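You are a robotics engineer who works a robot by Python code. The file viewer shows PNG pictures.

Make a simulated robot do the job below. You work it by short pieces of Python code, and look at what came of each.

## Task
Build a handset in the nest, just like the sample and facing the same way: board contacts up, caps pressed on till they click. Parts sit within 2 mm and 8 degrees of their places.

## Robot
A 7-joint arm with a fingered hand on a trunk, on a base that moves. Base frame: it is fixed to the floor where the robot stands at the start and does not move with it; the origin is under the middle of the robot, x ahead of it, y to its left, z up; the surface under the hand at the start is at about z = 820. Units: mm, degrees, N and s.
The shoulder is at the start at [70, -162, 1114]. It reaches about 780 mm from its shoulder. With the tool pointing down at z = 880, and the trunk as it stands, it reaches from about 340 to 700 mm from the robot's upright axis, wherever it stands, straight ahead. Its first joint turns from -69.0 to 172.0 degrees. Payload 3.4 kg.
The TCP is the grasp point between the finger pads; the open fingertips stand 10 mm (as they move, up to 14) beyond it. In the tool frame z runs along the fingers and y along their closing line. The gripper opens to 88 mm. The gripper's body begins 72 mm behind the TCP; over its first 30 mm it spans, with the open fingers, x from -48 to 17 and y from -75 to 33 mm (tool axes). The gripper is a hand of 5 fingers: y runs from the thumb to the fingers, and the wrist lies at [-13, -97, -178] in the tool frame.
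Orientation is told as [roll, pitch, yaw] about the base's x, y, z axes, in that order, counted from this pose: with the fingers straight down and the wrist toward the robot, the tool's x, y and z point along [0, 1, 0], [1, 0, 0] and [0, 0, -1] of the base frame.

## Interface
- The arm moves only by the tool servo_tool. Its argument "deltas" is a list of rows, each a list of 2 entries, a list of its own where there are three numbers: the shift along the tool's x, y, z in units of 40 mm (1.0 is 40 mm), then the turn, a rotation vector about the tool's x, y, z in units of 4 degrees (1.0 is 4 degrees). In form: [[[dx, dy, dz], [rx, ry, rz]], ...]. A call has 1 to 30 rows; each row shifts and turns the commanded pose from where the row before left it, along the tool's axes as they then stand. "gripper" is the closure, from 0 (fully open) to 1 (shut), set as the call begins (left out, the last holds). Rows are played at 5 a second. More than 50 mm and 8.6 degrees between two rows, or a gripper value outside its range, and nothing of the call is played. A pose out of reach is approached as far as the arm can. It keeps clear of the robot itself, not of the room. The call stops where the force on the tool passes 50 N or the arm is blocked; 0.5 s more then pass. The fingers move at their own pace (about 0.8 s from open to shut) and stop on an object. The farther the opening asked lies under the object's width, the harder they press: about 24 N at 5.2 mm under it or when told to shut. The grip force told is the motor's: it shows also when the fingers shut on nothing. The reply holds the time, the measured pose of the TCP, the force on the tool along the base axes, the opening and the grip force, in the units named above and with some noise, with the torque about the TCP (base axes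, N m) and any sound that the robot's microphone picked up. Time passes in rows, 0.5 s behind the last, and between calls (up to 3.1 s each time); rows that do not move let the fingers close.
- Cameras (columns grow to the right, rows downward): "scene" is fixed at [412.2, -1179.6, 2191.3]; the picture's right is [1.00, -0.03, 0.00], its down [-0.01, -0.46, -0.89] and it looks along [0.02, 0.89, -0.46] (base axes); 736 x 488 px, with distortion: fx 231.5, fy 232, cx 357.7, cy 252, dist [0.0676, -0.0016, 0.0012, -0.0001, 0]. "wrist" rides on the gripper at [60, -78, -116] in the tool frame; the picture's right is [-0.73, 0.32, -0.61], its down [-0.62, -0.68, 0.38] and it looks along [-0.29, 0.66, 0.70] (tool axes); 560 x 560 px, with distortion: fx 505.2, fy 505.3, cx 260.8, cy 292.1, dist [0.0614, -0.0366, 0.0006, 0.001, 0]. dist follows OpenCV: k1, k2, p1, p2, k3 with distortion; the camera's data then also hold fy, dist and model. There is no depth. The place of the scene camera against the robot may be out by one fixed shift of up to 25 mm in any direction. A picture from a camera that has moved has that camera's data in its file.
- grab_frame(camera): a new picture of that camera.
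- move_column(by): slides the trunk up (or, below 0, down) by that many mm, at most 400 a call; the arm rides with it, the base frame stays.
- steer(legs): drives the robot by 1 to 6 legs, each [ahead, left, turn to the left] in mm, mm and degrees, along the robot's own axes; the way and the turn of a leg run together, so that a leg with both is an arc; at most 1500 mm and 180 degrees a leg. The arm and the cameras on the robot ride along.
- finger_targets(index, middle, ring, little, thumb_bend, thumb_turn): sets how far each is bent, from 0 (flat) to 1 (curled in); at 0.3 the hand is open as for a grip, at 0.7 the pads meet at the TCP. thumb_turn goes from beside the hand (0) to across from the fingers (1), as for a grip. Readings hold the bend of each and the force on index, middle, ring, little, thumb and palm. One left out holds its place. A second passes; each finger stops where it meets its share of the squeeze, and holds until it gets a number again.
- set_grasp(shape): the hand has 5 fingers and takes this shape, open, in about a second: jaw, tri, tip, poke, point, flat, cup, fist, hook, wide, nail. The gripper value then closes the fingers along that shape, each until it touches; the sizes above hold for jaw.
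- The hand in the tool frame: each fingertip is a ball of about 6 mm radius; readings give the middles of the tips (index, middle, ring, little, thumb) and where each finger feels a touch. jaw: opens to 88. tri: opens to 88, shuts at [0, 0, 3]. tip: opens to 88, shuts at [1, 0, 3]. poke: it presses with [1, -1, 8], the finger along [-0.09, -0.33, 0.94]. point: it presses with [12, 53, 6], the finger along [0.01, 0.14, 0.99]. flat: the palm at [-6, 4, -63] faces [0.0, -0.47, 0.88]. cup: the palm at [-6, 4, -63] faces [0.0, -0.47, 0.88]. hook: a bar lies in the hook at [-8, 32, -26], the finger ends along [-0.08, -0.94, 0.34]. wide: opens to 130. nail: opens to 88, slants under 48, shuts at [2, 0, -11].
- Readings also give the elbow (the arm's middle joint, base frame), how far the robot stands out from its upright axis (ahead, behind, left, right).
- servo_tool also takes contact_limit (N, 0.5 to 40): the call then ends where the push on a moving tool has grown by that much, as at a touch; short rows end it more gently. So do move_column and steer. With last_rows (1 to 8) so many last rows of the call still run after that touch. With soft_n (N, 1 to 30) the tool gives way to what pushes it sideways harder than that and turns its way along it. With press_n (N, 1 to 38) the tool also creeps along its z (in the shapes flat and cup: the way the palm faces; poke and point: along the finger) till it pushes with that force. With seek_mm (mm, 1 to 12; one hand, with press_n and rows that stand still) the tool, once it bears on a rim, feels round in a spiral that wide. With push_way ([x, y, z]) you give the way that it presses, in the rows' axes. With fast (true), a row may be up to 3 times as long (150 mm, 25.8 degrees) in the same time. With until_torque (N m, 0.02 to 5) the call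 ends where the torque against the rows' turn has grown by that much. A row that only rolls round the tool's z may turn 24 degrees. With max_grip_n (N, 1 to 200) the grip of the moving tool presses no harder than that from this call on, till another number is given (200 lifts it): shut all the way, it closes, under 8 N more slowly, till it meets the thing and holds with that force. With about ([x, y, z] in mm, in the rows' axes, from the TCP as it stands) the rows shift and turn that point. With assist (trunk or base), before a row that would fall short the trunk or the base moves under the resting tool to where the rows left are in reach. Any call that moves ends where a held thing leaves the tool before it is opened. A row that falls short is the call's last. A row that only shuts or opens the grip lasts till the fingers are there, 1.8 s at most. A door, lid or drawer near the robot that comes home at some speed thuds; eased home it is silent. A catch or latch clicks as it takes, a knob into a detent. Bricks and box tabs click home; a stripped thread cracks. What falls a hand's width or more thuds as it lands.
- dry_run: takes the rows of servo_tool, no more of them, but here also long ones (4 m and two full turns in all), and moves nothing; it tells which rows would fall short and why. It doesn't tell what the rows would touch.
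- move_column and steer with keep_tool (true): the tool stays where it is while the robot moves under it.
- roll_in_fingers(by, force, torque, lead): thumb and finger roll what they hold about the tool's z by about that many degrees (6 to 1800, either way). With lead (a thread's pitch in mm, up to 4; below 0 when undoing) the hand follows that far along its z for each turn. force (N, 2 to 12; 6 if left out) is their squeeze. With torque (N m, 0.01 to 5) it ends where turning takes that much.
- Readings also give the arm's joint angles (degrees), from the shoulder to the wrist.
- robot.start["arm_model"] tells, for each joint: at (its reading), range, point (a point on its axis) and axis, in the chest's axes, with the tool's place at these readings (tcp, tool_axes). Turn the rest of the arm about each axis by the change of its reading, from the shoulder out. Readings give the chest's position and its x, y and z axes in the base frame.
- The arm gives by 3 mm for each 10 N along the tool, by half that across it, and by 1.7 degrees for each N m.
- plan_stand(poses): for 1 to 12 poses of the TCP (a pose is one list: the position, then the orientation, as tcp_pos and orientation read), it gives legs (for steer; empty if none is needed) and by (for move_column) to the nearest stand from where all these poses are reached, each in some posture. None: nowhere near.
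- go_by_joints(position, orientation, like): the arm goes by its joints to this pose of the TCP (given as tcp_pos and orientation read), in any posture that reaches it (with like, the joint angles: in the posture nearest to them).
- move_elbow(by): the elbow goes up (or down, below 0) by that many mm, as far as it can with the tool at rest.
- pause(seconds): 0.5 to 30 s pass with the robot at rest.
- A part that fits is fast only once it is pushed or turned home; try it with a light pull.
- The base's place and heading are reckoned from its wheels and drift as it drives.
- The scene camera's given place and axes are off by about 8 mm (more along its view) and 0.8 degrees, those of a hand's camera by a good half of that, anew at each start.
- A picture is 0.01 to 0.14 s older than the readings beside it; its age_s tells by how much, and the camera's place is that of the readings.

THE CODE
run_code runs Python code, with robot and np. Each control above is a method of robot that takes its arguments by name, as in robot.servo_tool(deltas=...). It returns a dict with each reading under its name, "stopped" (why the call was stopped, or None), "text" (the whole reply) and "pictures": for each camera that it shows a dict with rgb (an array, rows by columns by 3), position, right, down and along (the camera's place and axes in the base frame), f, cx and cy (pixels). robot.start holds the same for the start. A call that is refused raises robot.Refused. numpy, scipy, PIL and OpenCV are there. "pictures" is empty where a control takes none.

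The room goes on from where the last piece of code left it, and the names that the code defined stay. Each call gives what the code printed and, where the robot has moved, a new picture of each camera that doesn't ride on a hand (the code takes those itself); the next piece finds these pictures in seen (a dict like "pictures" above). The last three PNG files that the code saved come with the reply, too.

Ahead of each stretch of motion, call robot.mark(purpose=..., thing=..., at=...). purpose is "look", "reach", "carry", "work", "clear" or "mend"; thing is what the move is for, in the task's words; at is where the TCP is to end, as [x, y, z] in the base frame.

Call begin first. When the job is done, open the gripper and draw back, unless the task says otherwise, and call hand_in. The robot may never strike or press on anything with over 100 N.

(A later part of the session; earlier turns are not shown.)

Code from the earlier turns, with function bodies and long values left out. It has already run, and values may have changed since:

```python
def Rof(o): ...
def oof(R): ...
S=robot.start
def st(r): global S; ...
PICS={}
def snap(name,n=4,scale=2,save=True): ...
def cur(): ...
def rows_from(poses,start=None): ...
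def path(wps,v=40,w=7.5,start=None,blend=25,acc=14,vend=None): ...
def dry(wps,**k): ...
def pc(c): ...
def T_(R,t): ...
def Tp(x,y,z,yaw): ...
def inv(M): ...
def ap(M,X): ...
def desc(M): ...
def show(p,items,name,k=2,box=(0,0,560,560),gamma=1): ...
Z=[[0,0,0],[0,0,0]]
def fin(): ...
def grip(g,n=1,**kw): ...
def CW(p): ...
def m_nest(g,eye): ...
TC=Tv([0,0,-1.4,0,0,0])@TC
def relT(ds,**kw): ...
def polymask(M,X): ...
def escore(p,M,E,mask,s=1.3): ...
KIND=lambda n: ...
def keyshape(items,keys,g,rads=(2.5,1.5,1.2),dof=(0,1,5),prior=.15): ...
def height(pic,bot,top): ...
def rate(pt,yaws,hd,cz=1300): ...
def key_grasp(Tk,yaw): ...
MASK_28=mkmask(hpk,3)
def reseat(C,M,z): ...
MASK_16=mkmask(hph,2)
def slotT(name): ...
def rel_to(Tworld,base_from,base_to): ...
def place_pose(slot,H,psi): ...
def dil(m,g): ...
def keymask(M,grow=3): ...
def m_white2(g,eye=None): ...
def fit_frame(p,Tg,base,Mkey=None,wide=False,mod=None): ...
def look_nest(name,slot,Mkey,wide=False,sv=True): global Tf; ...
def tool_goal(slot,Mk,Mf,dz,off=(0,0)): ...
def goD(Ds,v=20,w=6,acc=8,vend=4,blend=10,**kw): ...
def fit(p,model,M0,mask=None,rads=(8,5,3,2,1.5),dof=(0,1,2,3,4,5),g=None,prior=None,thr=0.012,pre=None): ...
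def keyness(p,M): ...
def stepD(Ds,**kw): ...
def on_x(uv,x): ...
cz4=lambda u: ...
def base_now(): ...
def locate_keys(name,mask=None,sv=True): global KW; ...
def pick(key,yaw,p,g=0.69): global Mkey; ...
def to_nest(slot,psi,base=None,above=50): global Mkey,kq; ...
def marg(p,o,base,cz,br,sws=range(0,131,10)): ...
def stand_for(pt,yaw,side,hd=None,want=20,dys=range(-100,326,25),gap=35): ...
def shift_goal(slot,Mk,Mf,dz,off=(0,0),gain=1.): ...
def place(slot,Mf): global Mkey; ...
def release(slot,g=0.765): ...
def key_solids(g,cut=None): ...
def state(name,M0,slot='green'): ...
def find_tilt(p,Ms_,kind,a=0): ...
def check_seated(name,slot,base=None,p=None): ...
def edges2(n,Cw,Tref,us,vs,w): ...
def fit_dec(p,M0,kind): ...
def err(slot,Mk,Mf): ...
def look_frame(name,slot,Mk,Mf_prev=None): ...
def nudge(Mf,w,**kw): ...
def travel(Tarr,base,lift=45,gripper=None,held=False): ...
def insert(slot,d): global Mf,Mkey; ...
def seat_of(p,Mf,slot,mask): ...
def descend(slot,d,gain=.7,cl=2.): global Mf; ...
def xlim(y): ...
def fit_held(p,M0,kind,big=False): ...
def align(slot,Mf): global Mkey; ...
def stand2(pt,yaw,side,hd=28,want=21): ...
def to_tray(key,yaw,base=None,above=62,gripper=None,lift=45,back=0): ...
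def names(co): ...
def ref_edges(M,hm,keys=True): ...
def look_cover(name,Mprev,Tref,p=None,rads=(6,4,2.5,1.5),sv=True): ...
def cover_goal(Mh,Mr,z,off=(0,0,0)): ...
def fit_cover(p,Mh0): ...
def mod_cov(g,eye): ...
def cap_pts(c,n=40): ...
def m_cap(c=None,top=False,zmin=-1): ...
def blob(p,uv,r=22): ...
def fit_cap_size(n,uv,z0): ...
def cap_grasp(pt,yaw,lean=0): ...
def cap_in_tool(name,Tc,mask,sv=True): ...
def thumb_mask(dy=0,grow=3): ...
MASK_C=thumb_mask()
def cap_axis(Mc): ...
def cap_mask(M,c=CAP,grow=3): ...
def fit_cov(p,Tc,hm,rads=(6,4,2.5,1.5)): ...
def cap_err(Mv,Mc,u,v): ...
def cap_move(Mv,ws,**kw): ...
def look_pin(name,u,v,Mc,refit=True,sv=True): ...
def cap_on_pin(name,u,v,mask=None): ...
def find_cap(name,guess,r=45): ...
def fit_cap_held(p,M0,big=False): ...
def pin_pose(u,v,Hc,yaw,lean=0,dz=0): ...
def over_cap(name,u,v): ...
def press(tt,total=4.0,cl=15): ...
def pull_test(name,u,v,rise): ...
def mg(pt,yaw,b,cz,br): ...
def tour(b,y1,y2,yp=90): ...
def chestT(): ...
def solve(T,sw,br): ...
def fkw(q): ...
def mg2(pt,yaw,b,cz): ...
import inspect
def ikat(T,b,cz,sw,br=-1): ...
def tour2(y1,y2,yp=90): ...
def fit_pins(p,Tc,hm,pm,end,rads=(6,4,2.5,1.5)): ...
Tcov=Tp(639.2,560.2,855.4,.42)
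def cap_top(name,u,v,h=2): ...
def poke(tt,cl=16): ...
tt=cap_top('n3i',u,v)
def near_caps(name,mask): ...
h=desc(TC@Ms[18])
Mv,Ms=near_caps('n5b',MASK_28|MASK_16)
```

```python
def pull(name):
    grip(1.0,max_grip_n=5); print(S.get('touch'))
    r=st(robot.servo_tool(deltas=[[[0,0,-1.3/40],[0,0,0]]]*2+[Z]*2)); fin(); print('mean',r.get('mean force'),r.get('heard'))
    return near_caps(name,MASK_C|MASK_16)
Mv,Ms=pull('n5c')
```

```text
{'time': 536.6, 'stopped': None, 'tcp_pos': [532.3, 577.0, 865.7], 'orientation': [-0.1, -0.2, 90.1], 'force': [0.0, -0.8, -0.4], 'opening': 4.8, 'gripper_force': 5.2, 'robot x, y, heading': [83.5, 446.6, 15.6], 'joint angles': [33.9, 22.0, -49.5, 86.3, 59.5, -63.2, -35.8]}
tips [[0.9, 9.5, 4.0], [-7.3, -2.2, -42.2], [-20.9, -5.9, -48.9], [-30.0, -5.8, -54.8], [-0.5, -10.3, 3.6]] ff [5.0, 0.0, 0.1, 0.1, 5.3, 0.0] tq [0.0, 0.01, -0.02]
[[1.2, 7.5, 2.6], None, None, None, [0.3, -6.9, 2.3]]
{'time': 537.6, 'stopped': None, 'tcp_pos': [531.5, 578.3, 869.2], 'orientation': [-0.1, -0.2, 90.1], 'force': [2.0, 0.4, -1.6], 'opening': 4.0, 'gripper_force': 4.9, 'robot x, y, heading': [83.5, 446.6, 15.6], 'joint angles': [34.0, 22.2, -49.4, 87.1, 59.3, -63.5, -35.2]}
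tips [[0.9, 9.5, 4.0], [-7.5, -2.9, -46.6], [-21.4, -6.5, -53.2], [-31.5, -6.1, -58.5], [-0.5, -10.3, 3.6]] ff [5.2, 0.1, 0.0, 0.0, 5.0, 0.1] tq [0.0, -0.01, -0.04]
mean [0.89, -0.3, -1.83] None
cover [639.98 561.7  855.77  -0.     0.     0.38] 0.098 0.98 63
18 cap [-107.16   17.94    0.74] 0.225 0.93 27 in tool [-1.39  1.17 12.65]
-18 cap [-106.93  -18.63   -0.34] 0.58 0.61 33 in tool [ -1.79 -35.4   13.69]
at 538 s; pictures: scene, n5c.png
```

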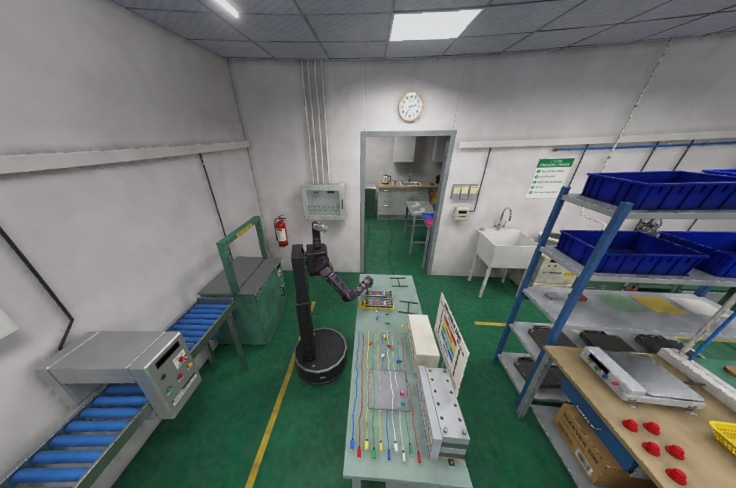

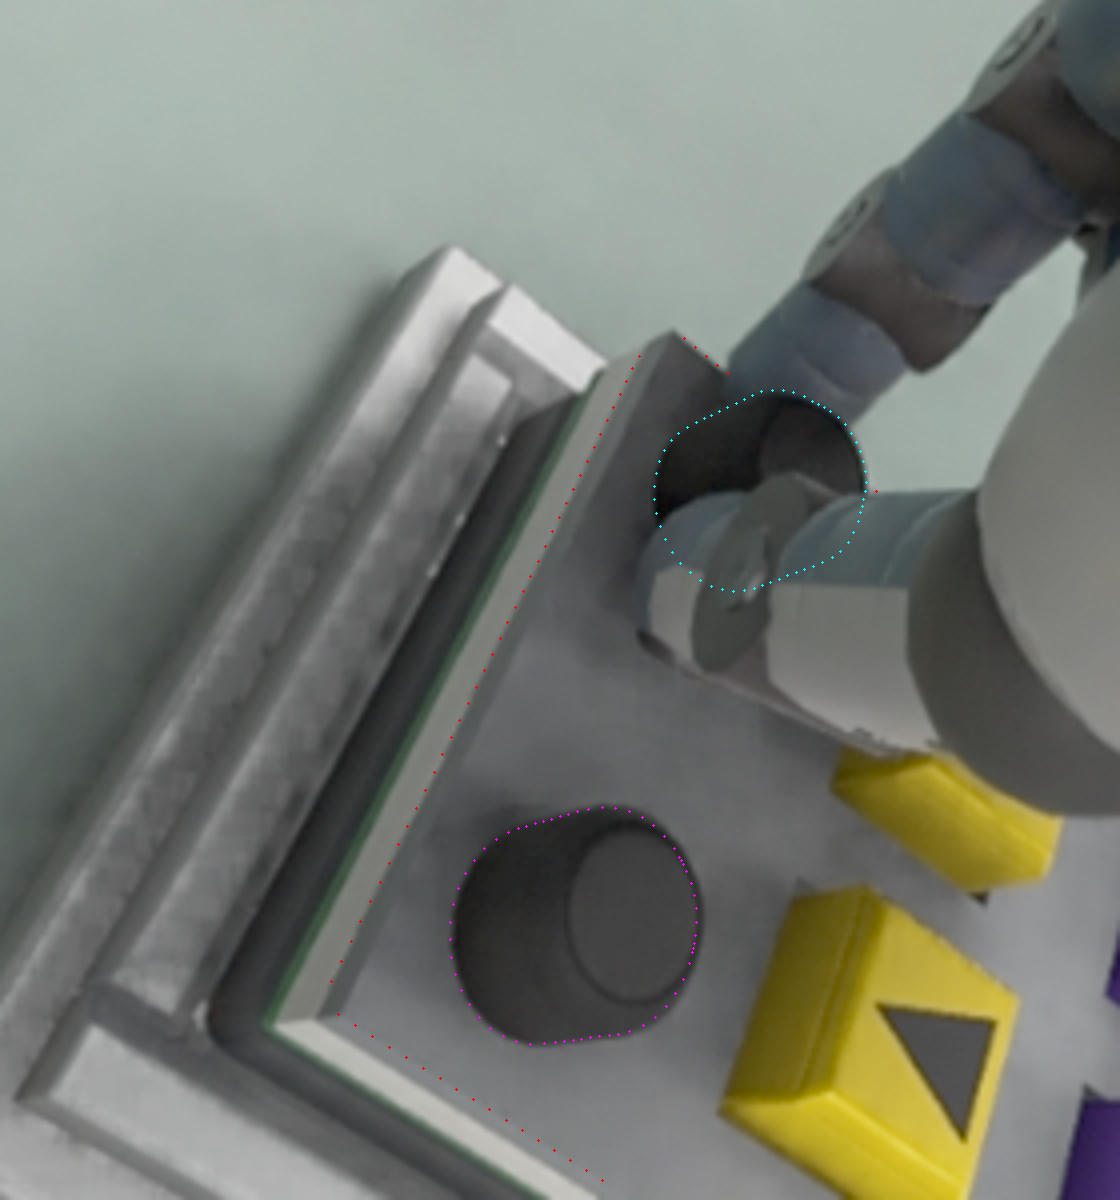

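```python
relT([[0,0,1.4],[0,0,1.3]]); fin()
grip(.76)
Mv,Ms=near_caps('n5d',MASK_28|MASK_16)
```

```text
{'time': 538.3, 'stopped': None, 'tcp_pos': [530.6, 578.1, 867.7], 'orientation': [-0.1, -0.2, 90.1], 'force': [0.0, -0.2, -1.6], 'opening': 4.0, 'gripper_force': 5.4, 'robot x, y, heading': [83.5, 446.6, 15.6], 'joint angles': [33.9, 22.1, -49.5, 86.9, 59.2, -63.4, -35.3]}
tips [[0.9, 9.5, 4.0], [-7.5, -3.2, -48.3], [-20.7, -4.1, -54.1], [-30.2, -5.2, -58.4], [-0.5, -10.3, 3.6]] ff [5.0, 0.0, 0.0, 0.0, 5.2, 0.0] tq [0.02, 0.01, 0.01]
{'time': 539.7, 'stopped': None, 'tcp_pos': [530.5, 578.0, 868.7], 'orientation': [-0.1, -0.2, 90.1], 'force': [0.1, 0.8, 0.0], 'opening': 21.2, 'gripper_force': 0.1, 'robot x, y, heading': [83.5, 446.6, 15.6], 'joint angles': [33.9, 22.1, -49.5, 87.0, 59.3, -63.4, -35.2]}
tips [[0.1, 18.1, 3.8], [-6.8, -2.8, -41.6], [-20.6, -6.0, -48.3], [-31.1, -6.1, -52.7], [-0.1, -17.8, 1.5]] ff [0.1, 0.0, 0.0, 0.0, 0.0, 0.1] tq [0.01, 0.01, 0.01]
cover [638.73 560.22 855.93   0.     0.     0.54] 0.089 0.97 66
18 cap [-107.32   18.31    0.3 ] 0.149 1.0 37 in tool [-1.24 -0.29 12.12]
-18 cap [-107.49  -17.92    0.57] 0.108 1.0 49 in tool [ -1.32 -36.52  11.77]
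at 540 s; pictures: scene, n5d.png
```

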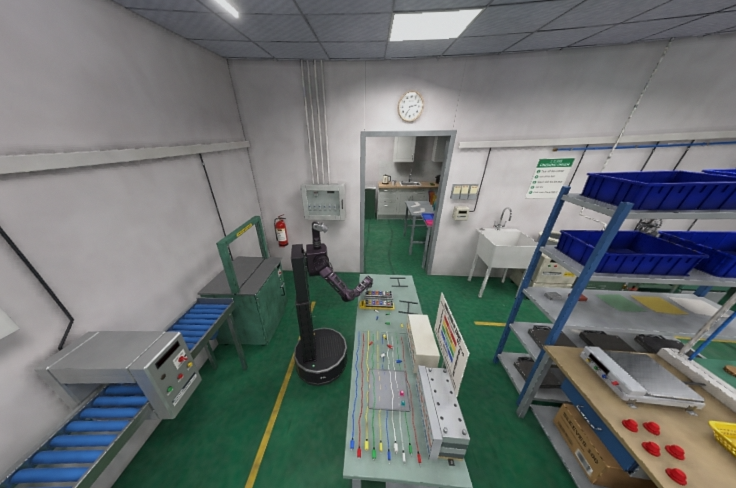

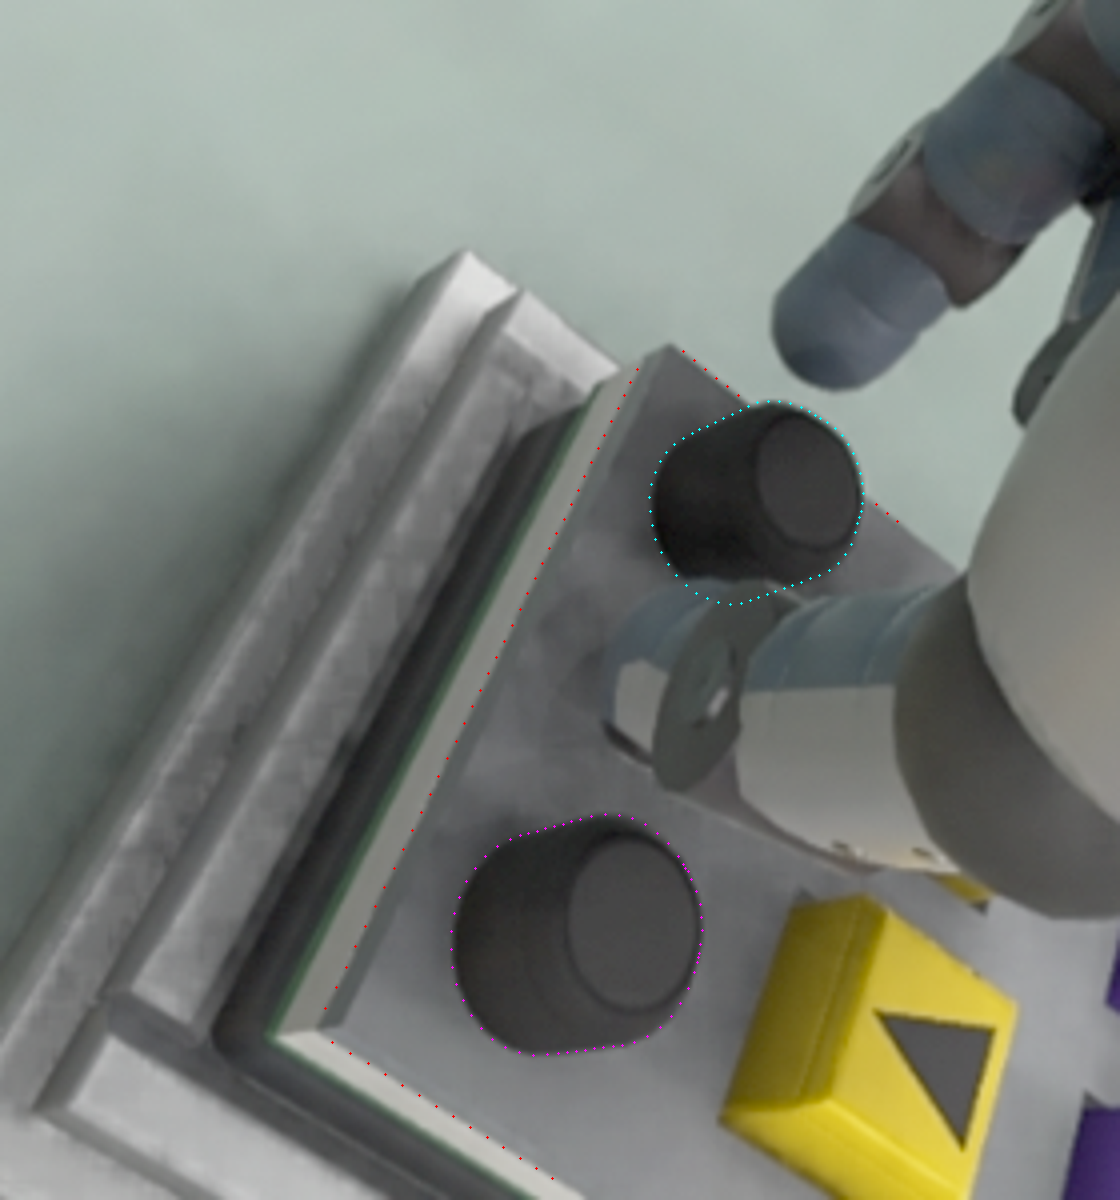

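```python
h=desc(TC@Ms[-18]); dx,dy,dz=(h[0]-.3)*.85,h[1]+.5,h[2]-10.6
robot.mark(purpose='work',thing='cap',at=[532.0,541.7,866.8])
relT([[0,0,-9],[dx*.1,dy*.1,-7],[dx*.4,dy*.4,0],[dx*.4,dy*.4,0],[dx*.1,dy*.1,4],[0,0,6],[0,0,4],[0,0,2+dz]])
Mv,Ms=near_caps('n5e',MASK_28|MASK_16)
```

```text
{'time': 541.6, 'stopped': None, 'tcp_pos': [531.0, 540.9, 867.3], 'orientation': [0.0, -0.1, 90.1], 'force': [0.7, -0.5, -0.1], 'opening': 21.4, 'gripper_force': 0.0, 'robot x, y, heading': [83.5, 446.6, 15.6], 'joint angles': [31.6, 27.6, -47.7, 90.4, 62.5, -63.3, -37.7]}
cover [638.05 560.79 855.22   0.     0.     0.58] 0.094 1.0 48
18 cap [-107.38   18.17    0.57] 0.023 1.0 15 in tool [ 0.18 36.75 10.8 ]
-18 cap [-107.33  -17.67    0.18] 0.115 0.93 42 in tool [-0.12  0.91 11.17]
at 542 s; pictures: scene, n5e.png
```

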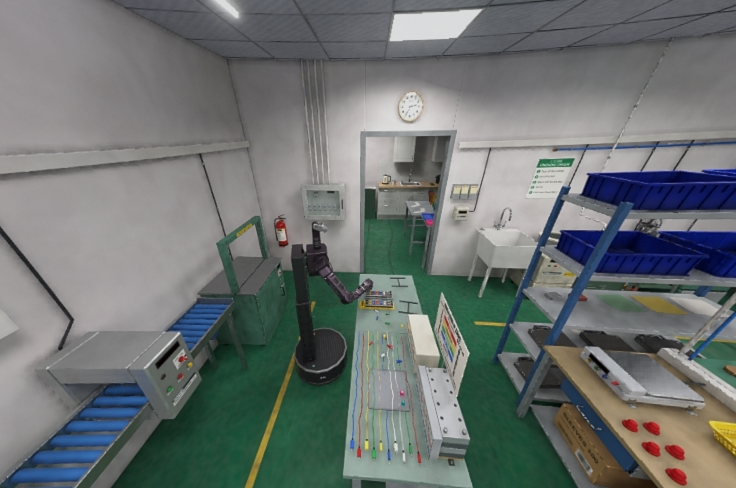

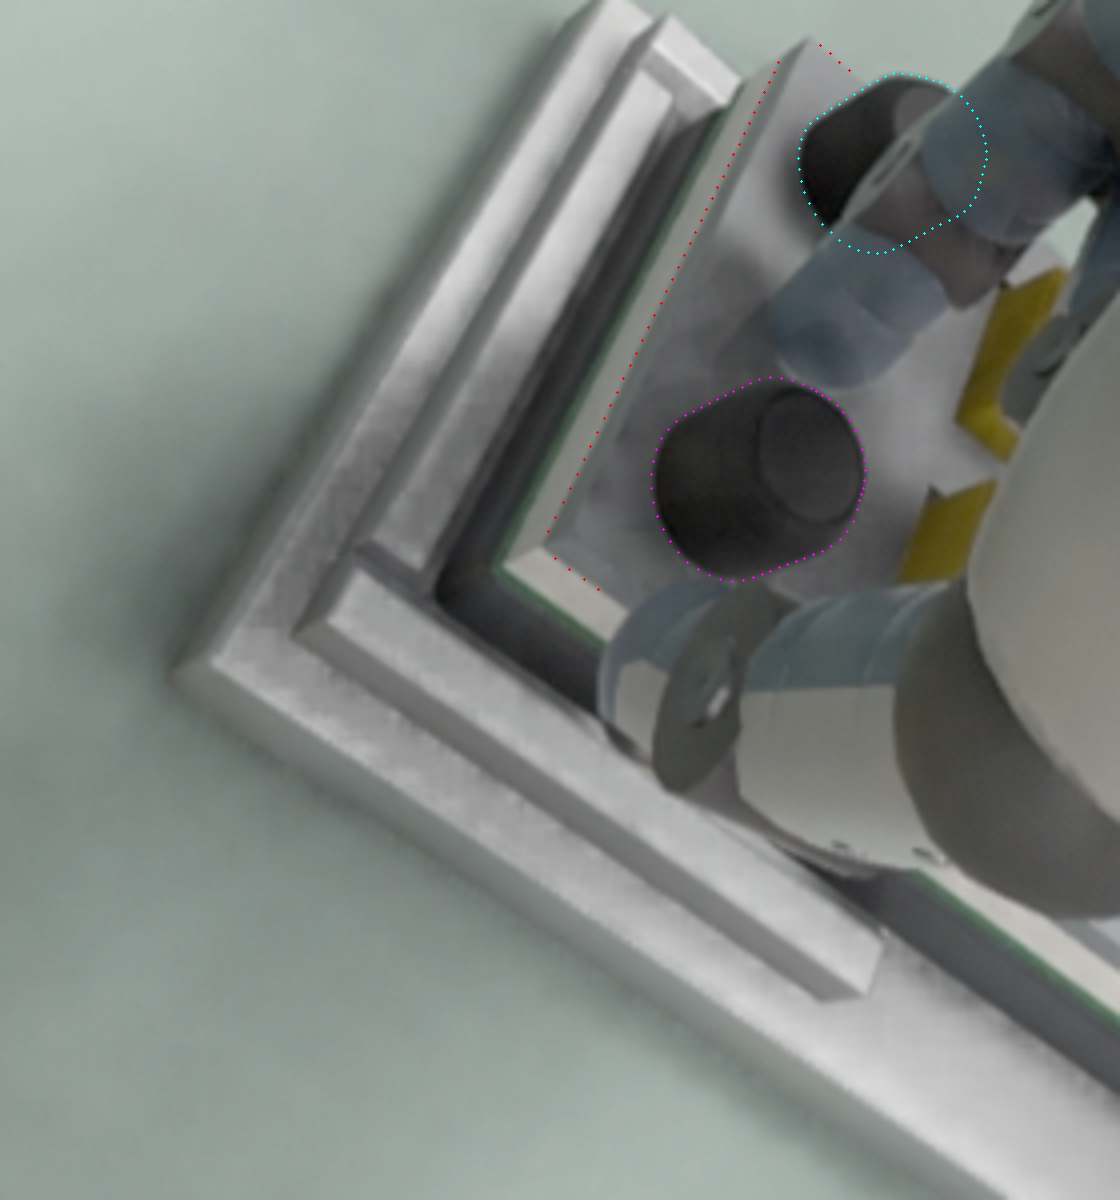

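```python
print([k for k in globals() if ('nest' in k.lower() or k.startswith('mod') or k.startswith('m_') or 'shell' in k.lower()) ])
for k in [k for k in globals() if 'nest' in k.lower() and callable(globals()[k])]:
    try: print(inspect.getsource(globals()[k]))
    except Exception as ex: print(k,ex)
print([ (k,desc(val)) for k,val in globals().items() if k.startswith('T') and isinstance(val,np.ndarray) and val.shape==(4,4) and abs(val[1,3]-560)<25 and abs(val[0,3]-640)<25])
```

```text
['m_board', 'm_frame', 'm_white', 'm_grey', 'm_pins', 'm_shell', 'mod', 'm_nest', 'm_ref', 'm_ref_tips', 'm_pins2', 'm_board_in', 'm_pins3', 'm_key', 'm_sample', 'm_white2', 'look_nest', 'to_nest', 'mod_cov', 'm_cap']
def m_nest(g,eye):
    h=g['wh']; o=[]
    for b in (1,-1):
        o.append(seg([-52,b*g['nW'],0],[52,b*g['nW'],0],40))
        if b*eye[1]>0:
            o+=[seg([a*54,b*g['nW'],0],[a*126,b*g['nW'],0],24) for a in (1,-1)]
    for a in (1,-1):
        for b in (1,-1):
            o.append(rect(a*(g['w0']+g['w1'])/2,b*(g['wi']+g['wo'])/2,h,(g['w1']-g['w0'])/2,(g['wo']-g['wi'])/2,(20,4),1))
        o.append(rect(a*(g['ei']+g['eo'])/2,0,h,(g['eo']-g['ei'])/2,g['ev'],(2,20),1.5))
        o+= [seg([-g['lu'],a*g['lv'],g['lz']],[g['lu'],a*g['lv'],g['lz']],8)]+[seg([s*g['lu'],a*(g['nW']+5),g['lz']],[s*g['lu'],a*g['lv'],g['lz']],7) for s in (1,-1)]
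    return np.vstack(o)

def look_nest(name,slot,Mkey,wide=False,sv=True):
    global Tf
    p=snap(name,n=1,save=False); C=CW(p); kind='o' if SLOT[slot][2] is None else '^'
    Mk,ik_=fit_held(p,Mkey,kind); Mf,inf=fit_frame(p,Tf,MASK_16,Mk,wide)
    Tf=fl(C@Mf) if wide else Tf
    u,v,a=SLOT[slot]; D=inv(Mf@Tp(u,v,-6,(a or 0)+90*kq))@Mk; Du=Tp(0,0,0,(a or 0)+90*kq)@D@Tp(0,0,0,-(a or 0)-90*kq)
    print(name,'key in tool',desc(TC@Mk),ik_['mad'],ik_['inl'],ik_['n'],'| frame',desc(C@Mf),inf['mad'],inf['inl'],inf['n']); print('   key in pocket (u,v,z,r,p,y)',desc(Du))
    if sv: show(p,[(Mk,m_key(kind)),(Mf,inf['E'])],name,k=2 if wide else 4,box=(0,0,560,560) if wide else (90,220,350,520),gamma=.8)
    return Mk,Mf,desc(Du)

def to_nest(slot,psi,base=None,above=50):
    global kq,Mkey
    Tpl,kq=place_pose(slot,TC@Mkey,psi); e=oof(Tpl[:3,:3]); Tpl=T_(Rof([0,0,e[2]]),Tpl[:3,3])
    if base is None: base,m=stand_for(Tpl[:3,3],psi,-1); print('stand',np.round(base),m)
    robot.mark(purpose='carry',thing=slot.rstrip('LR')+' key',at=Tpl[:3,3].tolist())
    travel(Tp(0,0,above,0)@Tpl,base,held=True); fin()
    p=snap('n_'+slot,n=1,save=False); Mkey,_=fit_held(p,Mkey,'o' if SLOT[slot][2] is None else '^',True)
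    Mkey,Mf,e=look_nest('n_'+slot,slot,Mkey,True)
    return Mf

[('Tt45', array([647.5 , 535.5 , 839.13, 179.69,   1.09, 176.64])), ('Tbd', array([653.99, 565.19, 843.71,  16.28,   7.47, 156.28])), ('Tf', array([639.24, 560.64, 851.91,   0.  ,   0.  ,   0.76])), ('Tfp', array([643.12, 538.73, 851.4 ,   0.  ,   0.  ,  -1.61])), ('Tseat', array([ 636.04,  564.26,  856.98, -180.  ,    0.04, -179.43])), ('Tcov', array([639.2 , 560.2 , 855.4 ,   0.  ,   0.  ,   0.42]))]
at 542 s; pictures: none, as the robot has not moved
```

```python
def nest_vs_cover(name,mask,sv=True,zs=(-29,-27,-25,-23,-21)):
    p=PICS[name]; C=CW(p); Mv,inf=fit_pins(p,Tcov,mask,mask,-1)
    hm=mask|dil(polymask(Mv,np.array([[a*118.5,b*29.5,z] for a in (1,-1) for b in (1,-1) for z in (0,-20)])),2) if False else mask
    best=None
    for z in zs:
        def mdl(g,eye):
            E=m_nest(g,eye); E=E[E[:,0]<-20]
            return E[~((E[:,1]>30)&(E[:,0]>-115))]
        M,i2=fit(p,mdl,Mv@Tp(0,0,z,0),hm,dof=(0,1,2,5),rads=(5,3,2,1.5),prior=[2,2,2,1,1,.5],thr=.01)
        if best is None or i2['inl']*i2['n']>best[1]['inl']*best[1]['n']: best=(M,i2)
    M,i2=best; D=inv(M)@Mv; print(name,'cover in nest',desc(D),'near end at',ap(D,[[-107,0,0]])[0].round(2),i2['mad'],i2['inl'],i2['n'])
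    if sv: show(p,[(M,i2['E']),(Mv,inf['E'])],name+'n',k=3,box=(40,230,400,560),gamma=.7)
    return M,Mv
nest_vs_cover('n4a',MASK_C|MASK_16,zs=range(-31,-18,2))
nest_vs_cover('n4d',MASK_28|MASK_16,zs=range(-31,-18,2))
_=nest_vs_cover('n5e',MASK_28|MASK_16,zs=range(-31,-18,2))
```

```text
n4a cover in nest [ 0.61 -0.63 25.47 -0.    0.   -0.  ] near end at [-106.39   -0.62   25.47] 0.373 0.95 98
n4d cover in nest [-0.88 -0.93 25.9   0.    0.    0.01] near end at [-107.88   -0.94   25.9 ] 0.292 0.85 109
n5e cover in nest [-1.    0.68 25.41  0.    0.    0.41] near end at [-107.99   -0.09   25.41] 0.474 0.72 104
at 542 s; pictures: n4an.png, n4dn.png, n5en.png
```

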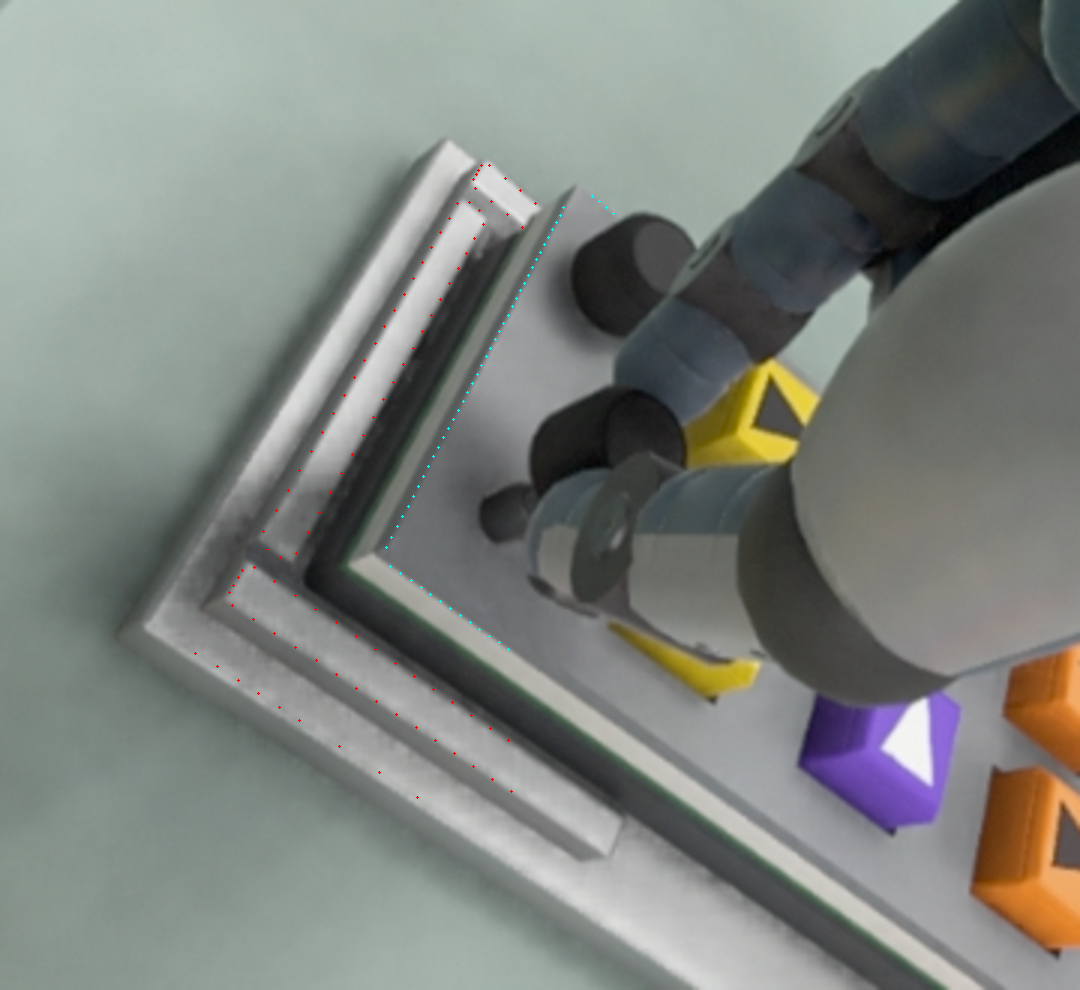

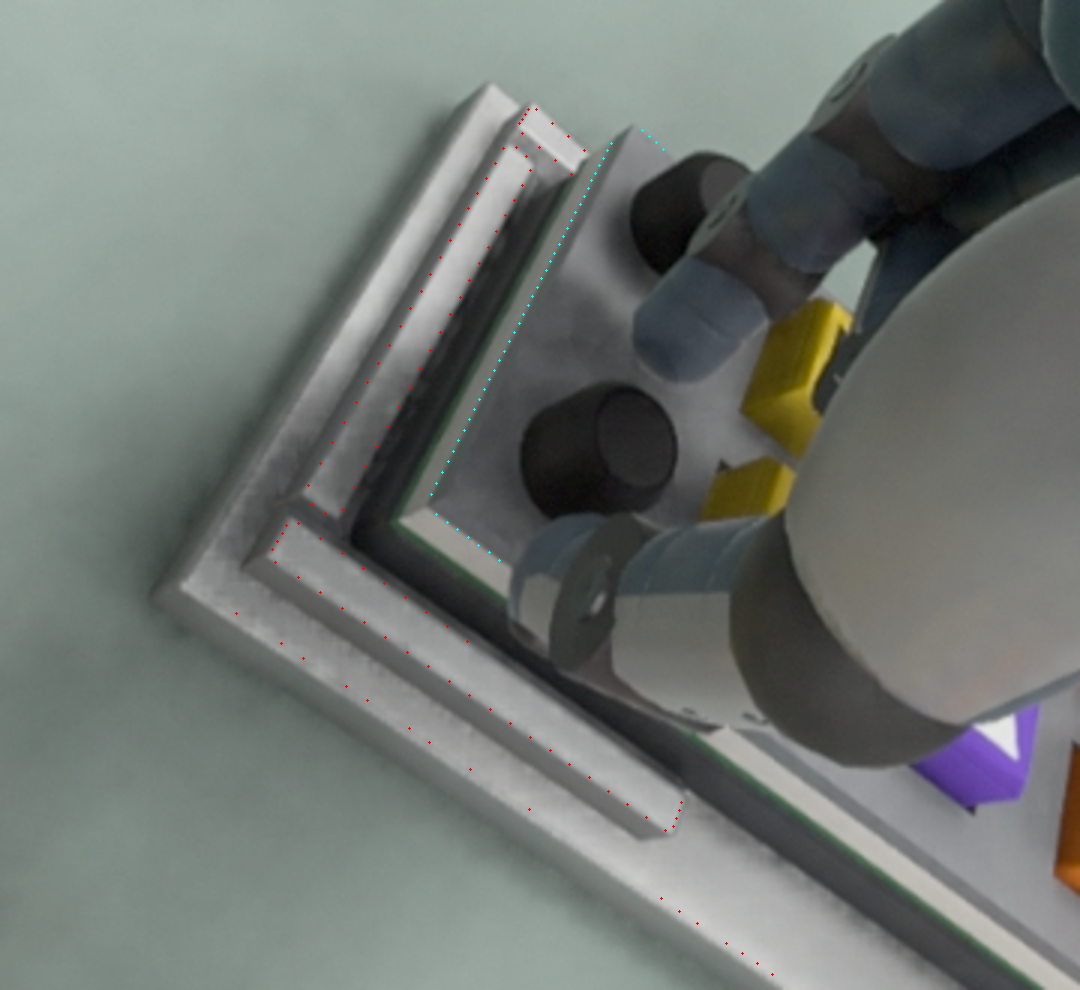

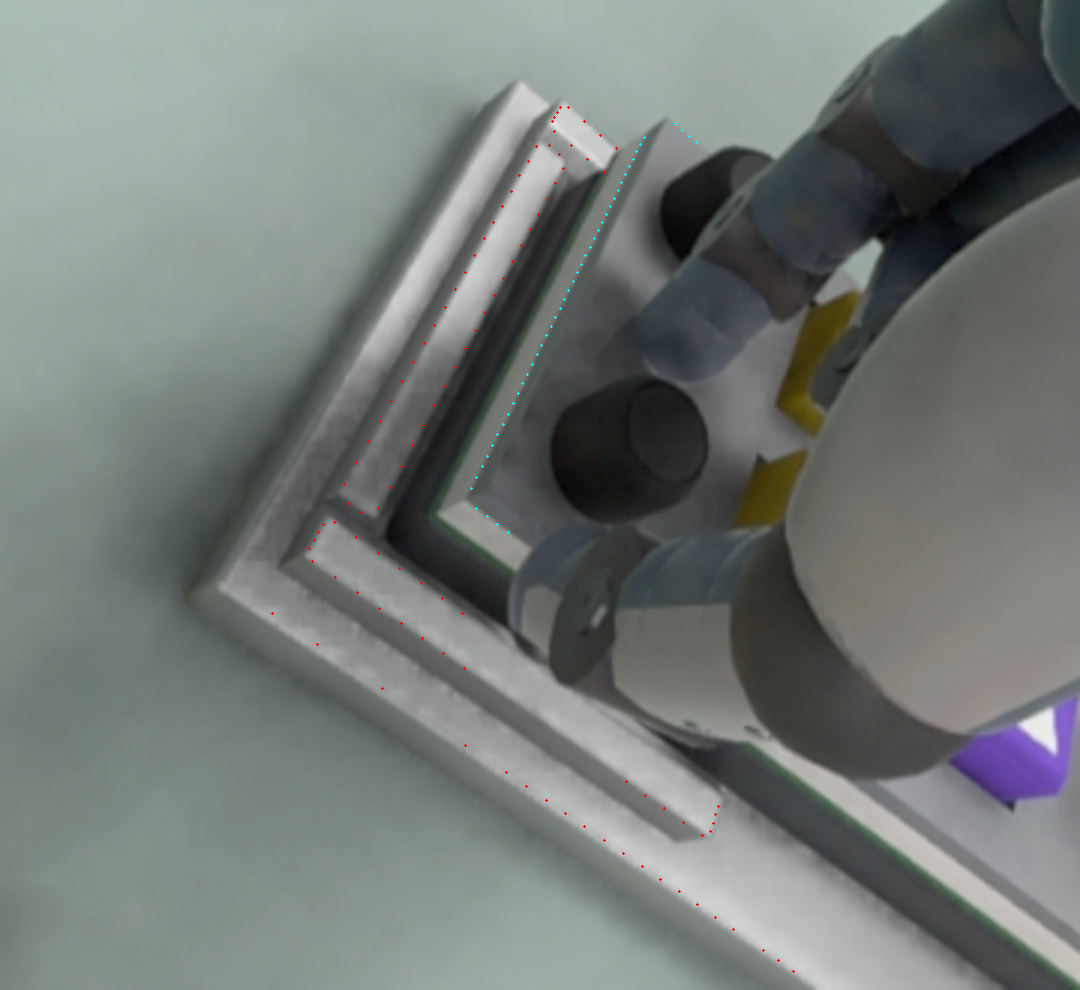

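```python
grip(1.0,max_grip_n=5); print(S.get('touch'))
r=st(robot.servo_tool(deltas=[[[0,0,-1.1/40],[0,0,0]]]*2+[Z]*2)); fin(); print('mean',r.get('mean force'),r.get('heard'))
Mv,Ms=near_caps('n5f',MASK_C|MASK_16)
```

```text
{'time': 542.9, 'stopped': None, 'tcp_pos': [532.7, 542.2, 867.5], 'orientation': [-0.2, -0.1, 90.2], 'force': [0.3, 1.5, -0.7], 'opening': 10.3, 'gripper_force': 3.1, 'robot x, y, heading': [83.5, 446.6, 15.6], 'joint angles': [31.6, 27.6, -47.7, 90.5, 62.4, -63.2, -37.7]}
tips [[1.5, 10.9, 4.6], [-7.4, -3.3, -43.6], [-20.3, -6.0, -48.5], [-30.4, -6.0, -53.9], [0.1, -11.2, 2.3]] ff [5.2, 0.0, 0.0, 0.0, 3.6, 0.1] tq [-0.01, -0.01, -0.01]
[[0.4, 7.2, 3.8], None, None, None, [-0.8, -6.6, 3.0]]
{'time': 543.9, 'stopped': None, 'tcp_pos': [532.8, 542.3, 867.6], 'orientation': [-0.1, -0.1, 90.1], 'force': [0.8, 0.5, -0.8], 'opening': 12.7, 'gripper_force': 3.1, 'robot x, y, heading': [83.5, 446.6, 15.6], 'joint angles': [31.7, 27.6, -47.7, 90.5, 62.4, -63.3, -37.6]}
tips [[-0.1, 10.9, 4.1], [-6.7, -1.7, -45.5], [-20.4, -5.4, -51.9], [-30.0, -5.7, -56.0], [0.1, -11.2, 2.3]] ff [3.1, 0.1, 0.0, 0.1, 2.0, 0.1] tq [0.02, 0.02, 0.01]
mean [-0.1, 1.57, -0.61] None
cover [639.2  560.4  855.9   -0.     0.     0.56] 0.101 1.0 49
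18 cap [-107.4    18.15    0.45] 0.059 1.0 24 in tool [ 0.32 35.46 11.37]
-18 cap [-107.31  -17.83    0.27] 0.082 1.0 33 in tool [-0.03 -0.52 11.5 ]
at 544 s; pictures: scene, n5f.png
```

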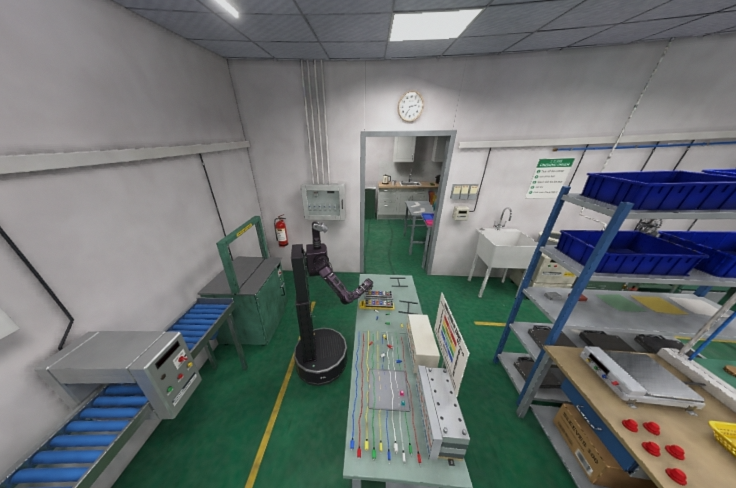

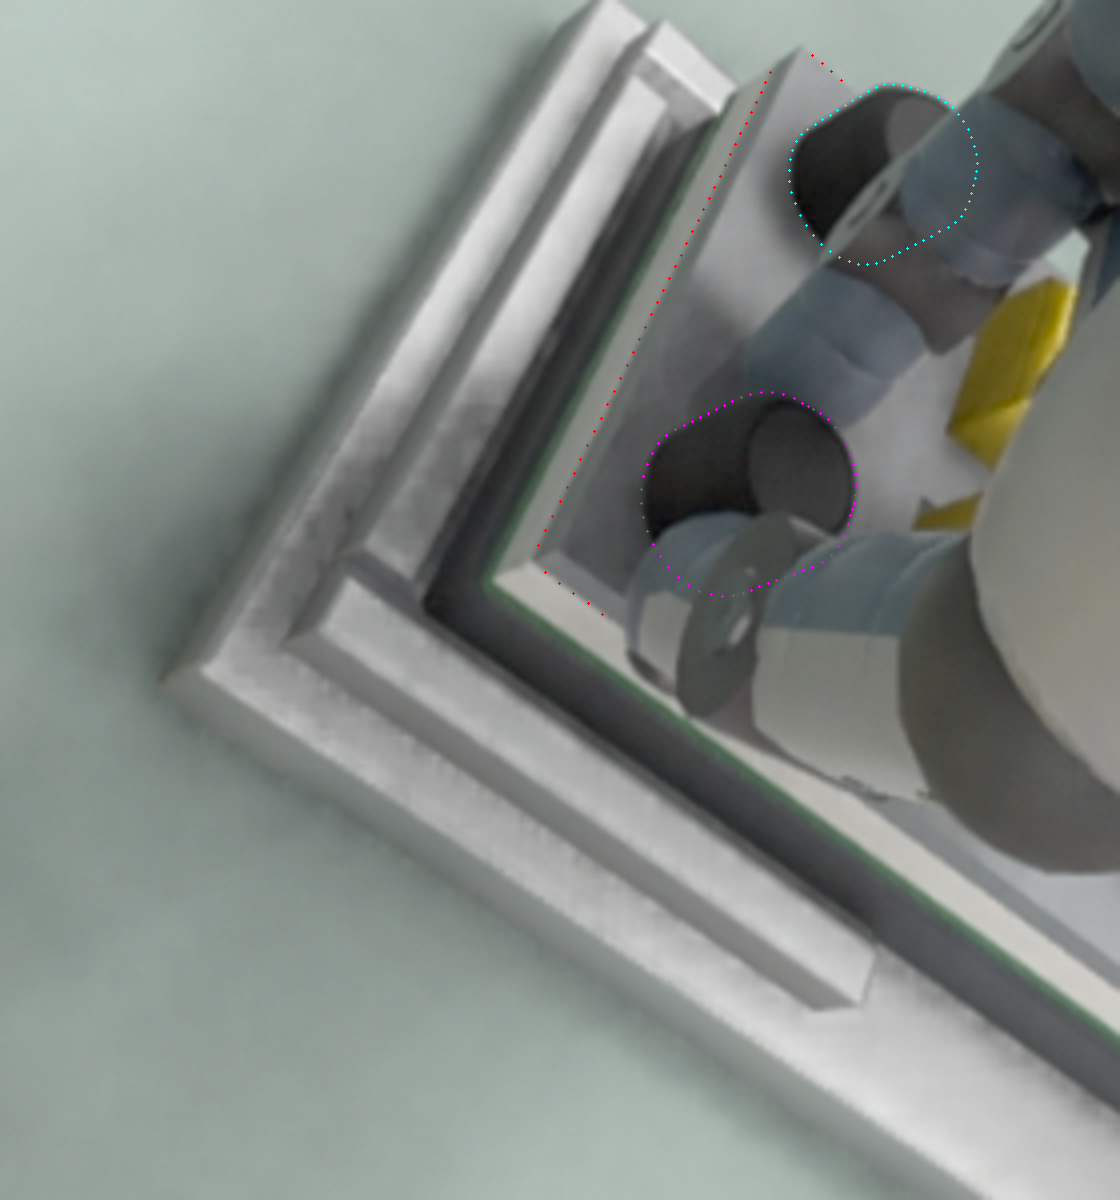

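```python
r=st(robot.servo_tool(deltas=[[[0,0,-1.6/40],[0,0,0]]]+[Z]*3)); fin(); print('mean',r.get('mean force'),r.get('heard'))
Mv,Ms=near_caps('n5g',MASK_C|MASK_16)
```

```text
{'time': 545.2, 'stopped': None, 'tcp_pos': [532.9, 542.3, 870.1], 'orientation': [-0.1, -0.1, 90.1], 'force': [-0.4, 1.4, -1.6], 'opening': 12.7, 'gripper_force': 3.9, 'robot x, y, heading': [83.5, 446.6, 15.6], 'joint angles': [31.7, 27.7, -47.6, 90.9, 62.4, -63.5, -37.3]}
tips [[0.6, 11.2, 3.2], [-7.5, -1.7, -45.6], [-20.4, -5.4, -51.9], [-31.0, -7.0, -57.0], [0.1, -11.2, 2.3]] ff [3.5, 0.0, 0.0, 0.0, 1.8, 0.0] tq [0.0, -0.04, -0.03]
mean [-0.09, 1.29, -0.91] None
cover [639.71 560.58 855.23  -0.     0.     0.57] 0.095 1.0 49
18 cap [-107.37   18.15    0.42] 0.058 1.0 25 in tool [ 0.07 35.92 13.27]
-18 cap [-107.27  -17.83    0.16] 0.126 1.0 38 in tool [-0.32 -0.06 13.52]
at 545 s; pictures: scene, n5g.png
```

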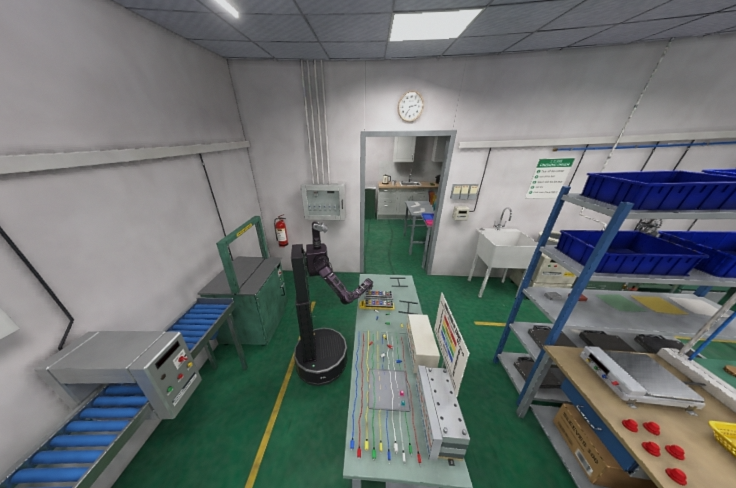

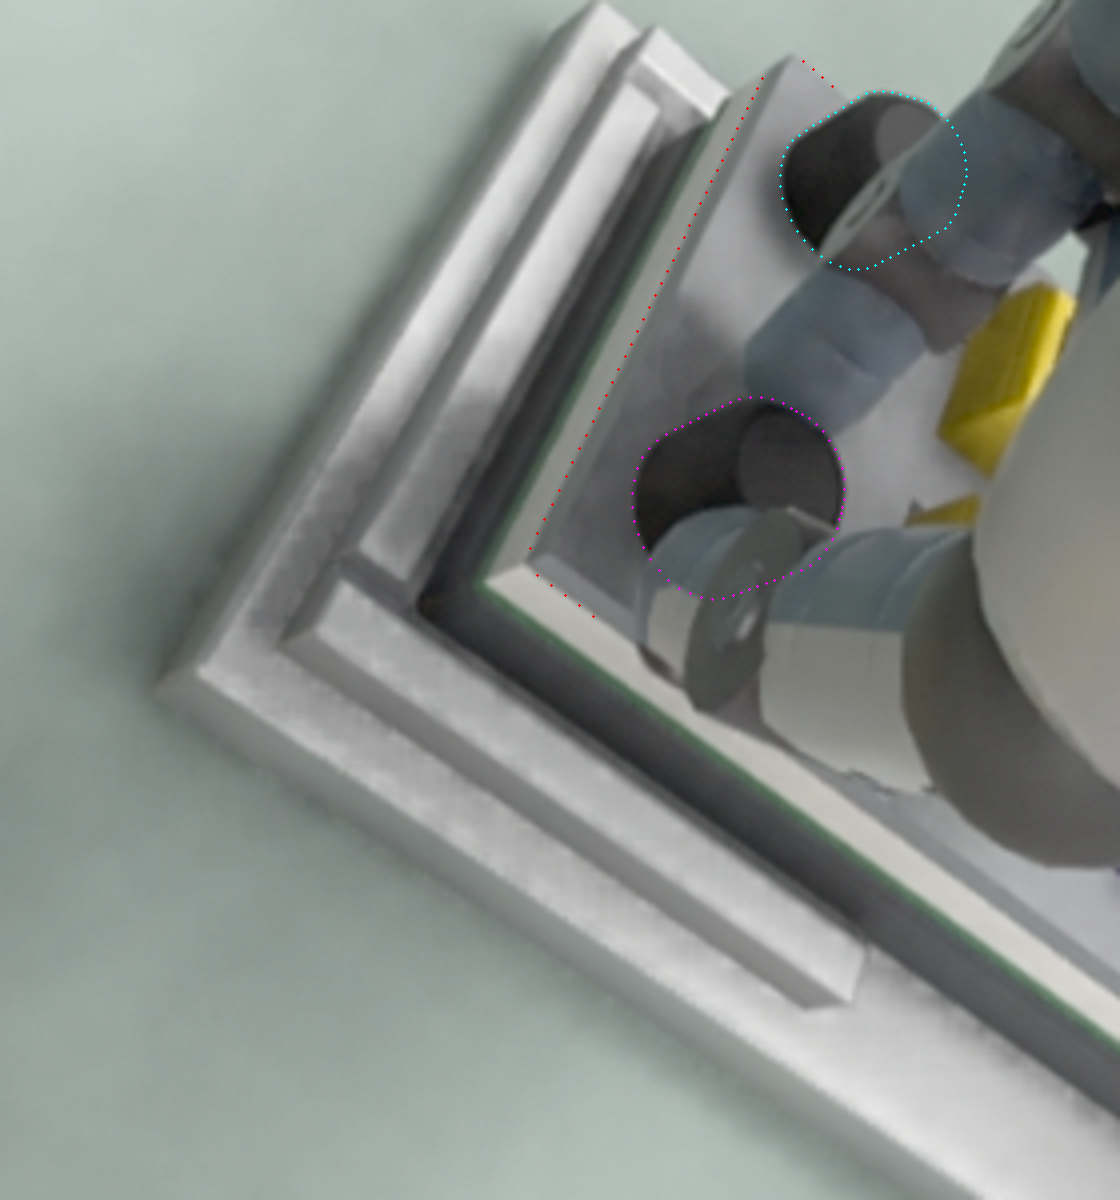

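```python
pts=ap(Tcov,[[a,b_,0] for a in np.linspace(-125,125,11) for b_ in (-35,0,35)])
res=[]
HM=dil(MASK_28|MASK_16,6)
for x in range(440,660,30):
  for y in range(360,620,30):
    for z in (960,990,1020):
      for yaw in (0,15,30,45,60,75,90):
        T=T_(Rof([0,0,yaw]),np.array([x,y,z],float)); c=ap(inv(T@TC),pts)
        if c[:,2].min()<50: continue
        uv=pc(c); ok=(uv>8).all(1)&(uv<552).all(1); ij=np.clip(uv.round().astype(int),0,559); ok&=~HM[ij[:,1],ij[:,0]]
        if ok.mean()>.96: res.append((np.linalg.norm([x-533,y-542,z-870])+2*(90-yaw),x,y,z,yaw,ok.mean()))
res.sort(); print(np.round(res[:12],2))
```

```text
[[245.57 530.   510.   960.    15.     0.97]
 [251.06 500.   510.   960.    15.     1.  ]
 [252.86 500.   450.   960.    30.     1.  ]
 [263.29 470.   450.   960.    30.     1.  ]
 [264.16 500.   480.   960.    15.     0.97]
 [264.42 470.   510.   960.    15.     1.  ]
 [266.67 530.   390.   960.    45.     0.97]
 [270.07 530.   540.   960.     0.     0.97]
 [274.77 500.   450.   990.    30.     0.97]
 [275.15 500.   420.   960.    30.     0.97]
 [275.88 500.   540.   960.     0.     1.  ]
 [276.15 470.   480.   960.    15.     1.  ]]
at 545 s; pictures: none, as the robot has not moved
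```

```python
robot.mark(purpose='clear',thing='handset',at=[500,450,975])
grip(.76)
pnow,Rnow=cur()
wps=[(pnow+[0,0,55],oof(Rnow)),(np.array([500,450,975.]),np.array([0,0,30.]))]
n,t=dry(wps,v=35,acc=11,blend=20,vend=6); print(n,t); assert 'every row is in reach' in t
rows=rows_from(path(wps,v=35,w=7.5,blend=20,acc=11,vend=6)); print([np.round(np.array(r[0])*40,1).tolist() for r in rows[:4]])
st(robot.servo_tool(deltas=rows[:2])); assert not S['stopped']
st(robot.servo_tool(deltas=rows[2:],gripper=0,max_grip_n=200)); fin()
p=snap('final',n=4)
```

```text
{'time': 546.6, 'stopped': None, 'tcp_pos': [532.8, 541.8, 870.5], 'orientation': [-0.1, -0.1, 90.1], 'force': [0.1, 0.2, -0.7], 'opening': 20.7, 'gripper_force': 0.1, 'robot x, y, heading': [83.5, 446.6, 15.6], 'joint angles': [31.7, 27.8, -47.6, 91.0, 62.4, -63.5, -37.3]}
tips [[0.8, 16.2, 2.7], [-7.1, -3.4, -43.3], [-20.9, -4.9, -48.3], [-29.2, -7.3, -53.5], [0.6, -17.2, 2.6]] ff [0.1, 0.1, 0.0, 0.0, 0.1, 0.0] tq [-0.03, -0.02, -0.04]
13 every row is in reach
fingertips at the last pose, as now bent (base frame): [[513.0, 458.0, 972.0], [500.0, 442.0, 1018.0], [505.0, 429.0, 1023.0], [508.0, 420.0, 1028.0], [484.0, 441.0, 972.0]]
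[[-0.0, 0.0, -10.9], [-0.0, 0.0, -21.7], [2.2, -6.2, -25.7], [3.2, -11.5, -6.2]]
{'time': 547.5, 'stopped': None, 'tcp_pos': [533.0, 540.4, 903.0], 'orientation': [-0.1, -0.1, 90.1], 'force': [-0.3, 0.5, -0.1], 'opening': 20.5, 'gripper_force': 0.0, 'robot x, y, heading': [83.5, 446.6, 15.6], 'joint angles': [33.9, 29.1, -46.7, 95.9, 63.1, -67.5, -33.1]}
{'time': 550.1, 'stopped': None, 'tcp_pos': [498.6, 451.3, 973.8], 'orientation': [0.2, 0.4, 30.0], 'force': [0.4, 0.4, 0.5], 'opening': 76.2, 'gripper_force': 0.1, 'robot x, y, heading': [83.5, 446.6, 15.6], 'joint angles': [37.4, 50.5, -60.4, 135.0, 26.8, -81.1, 57.8]}
tips [[1.2, 48.6, 1.7], [-7.8, -3.4, -40.1], [-21.3, -5.9, -45.9], [-29.7, -7.1, -51.9], [0.1, -50.8, 1.1]] ff [0.0, 0.0, 0.0, 0.0, 0.0, 0.1] tq [0.01, 0.05, -0.01]
at 551 s; pictures: scene, final.png
```

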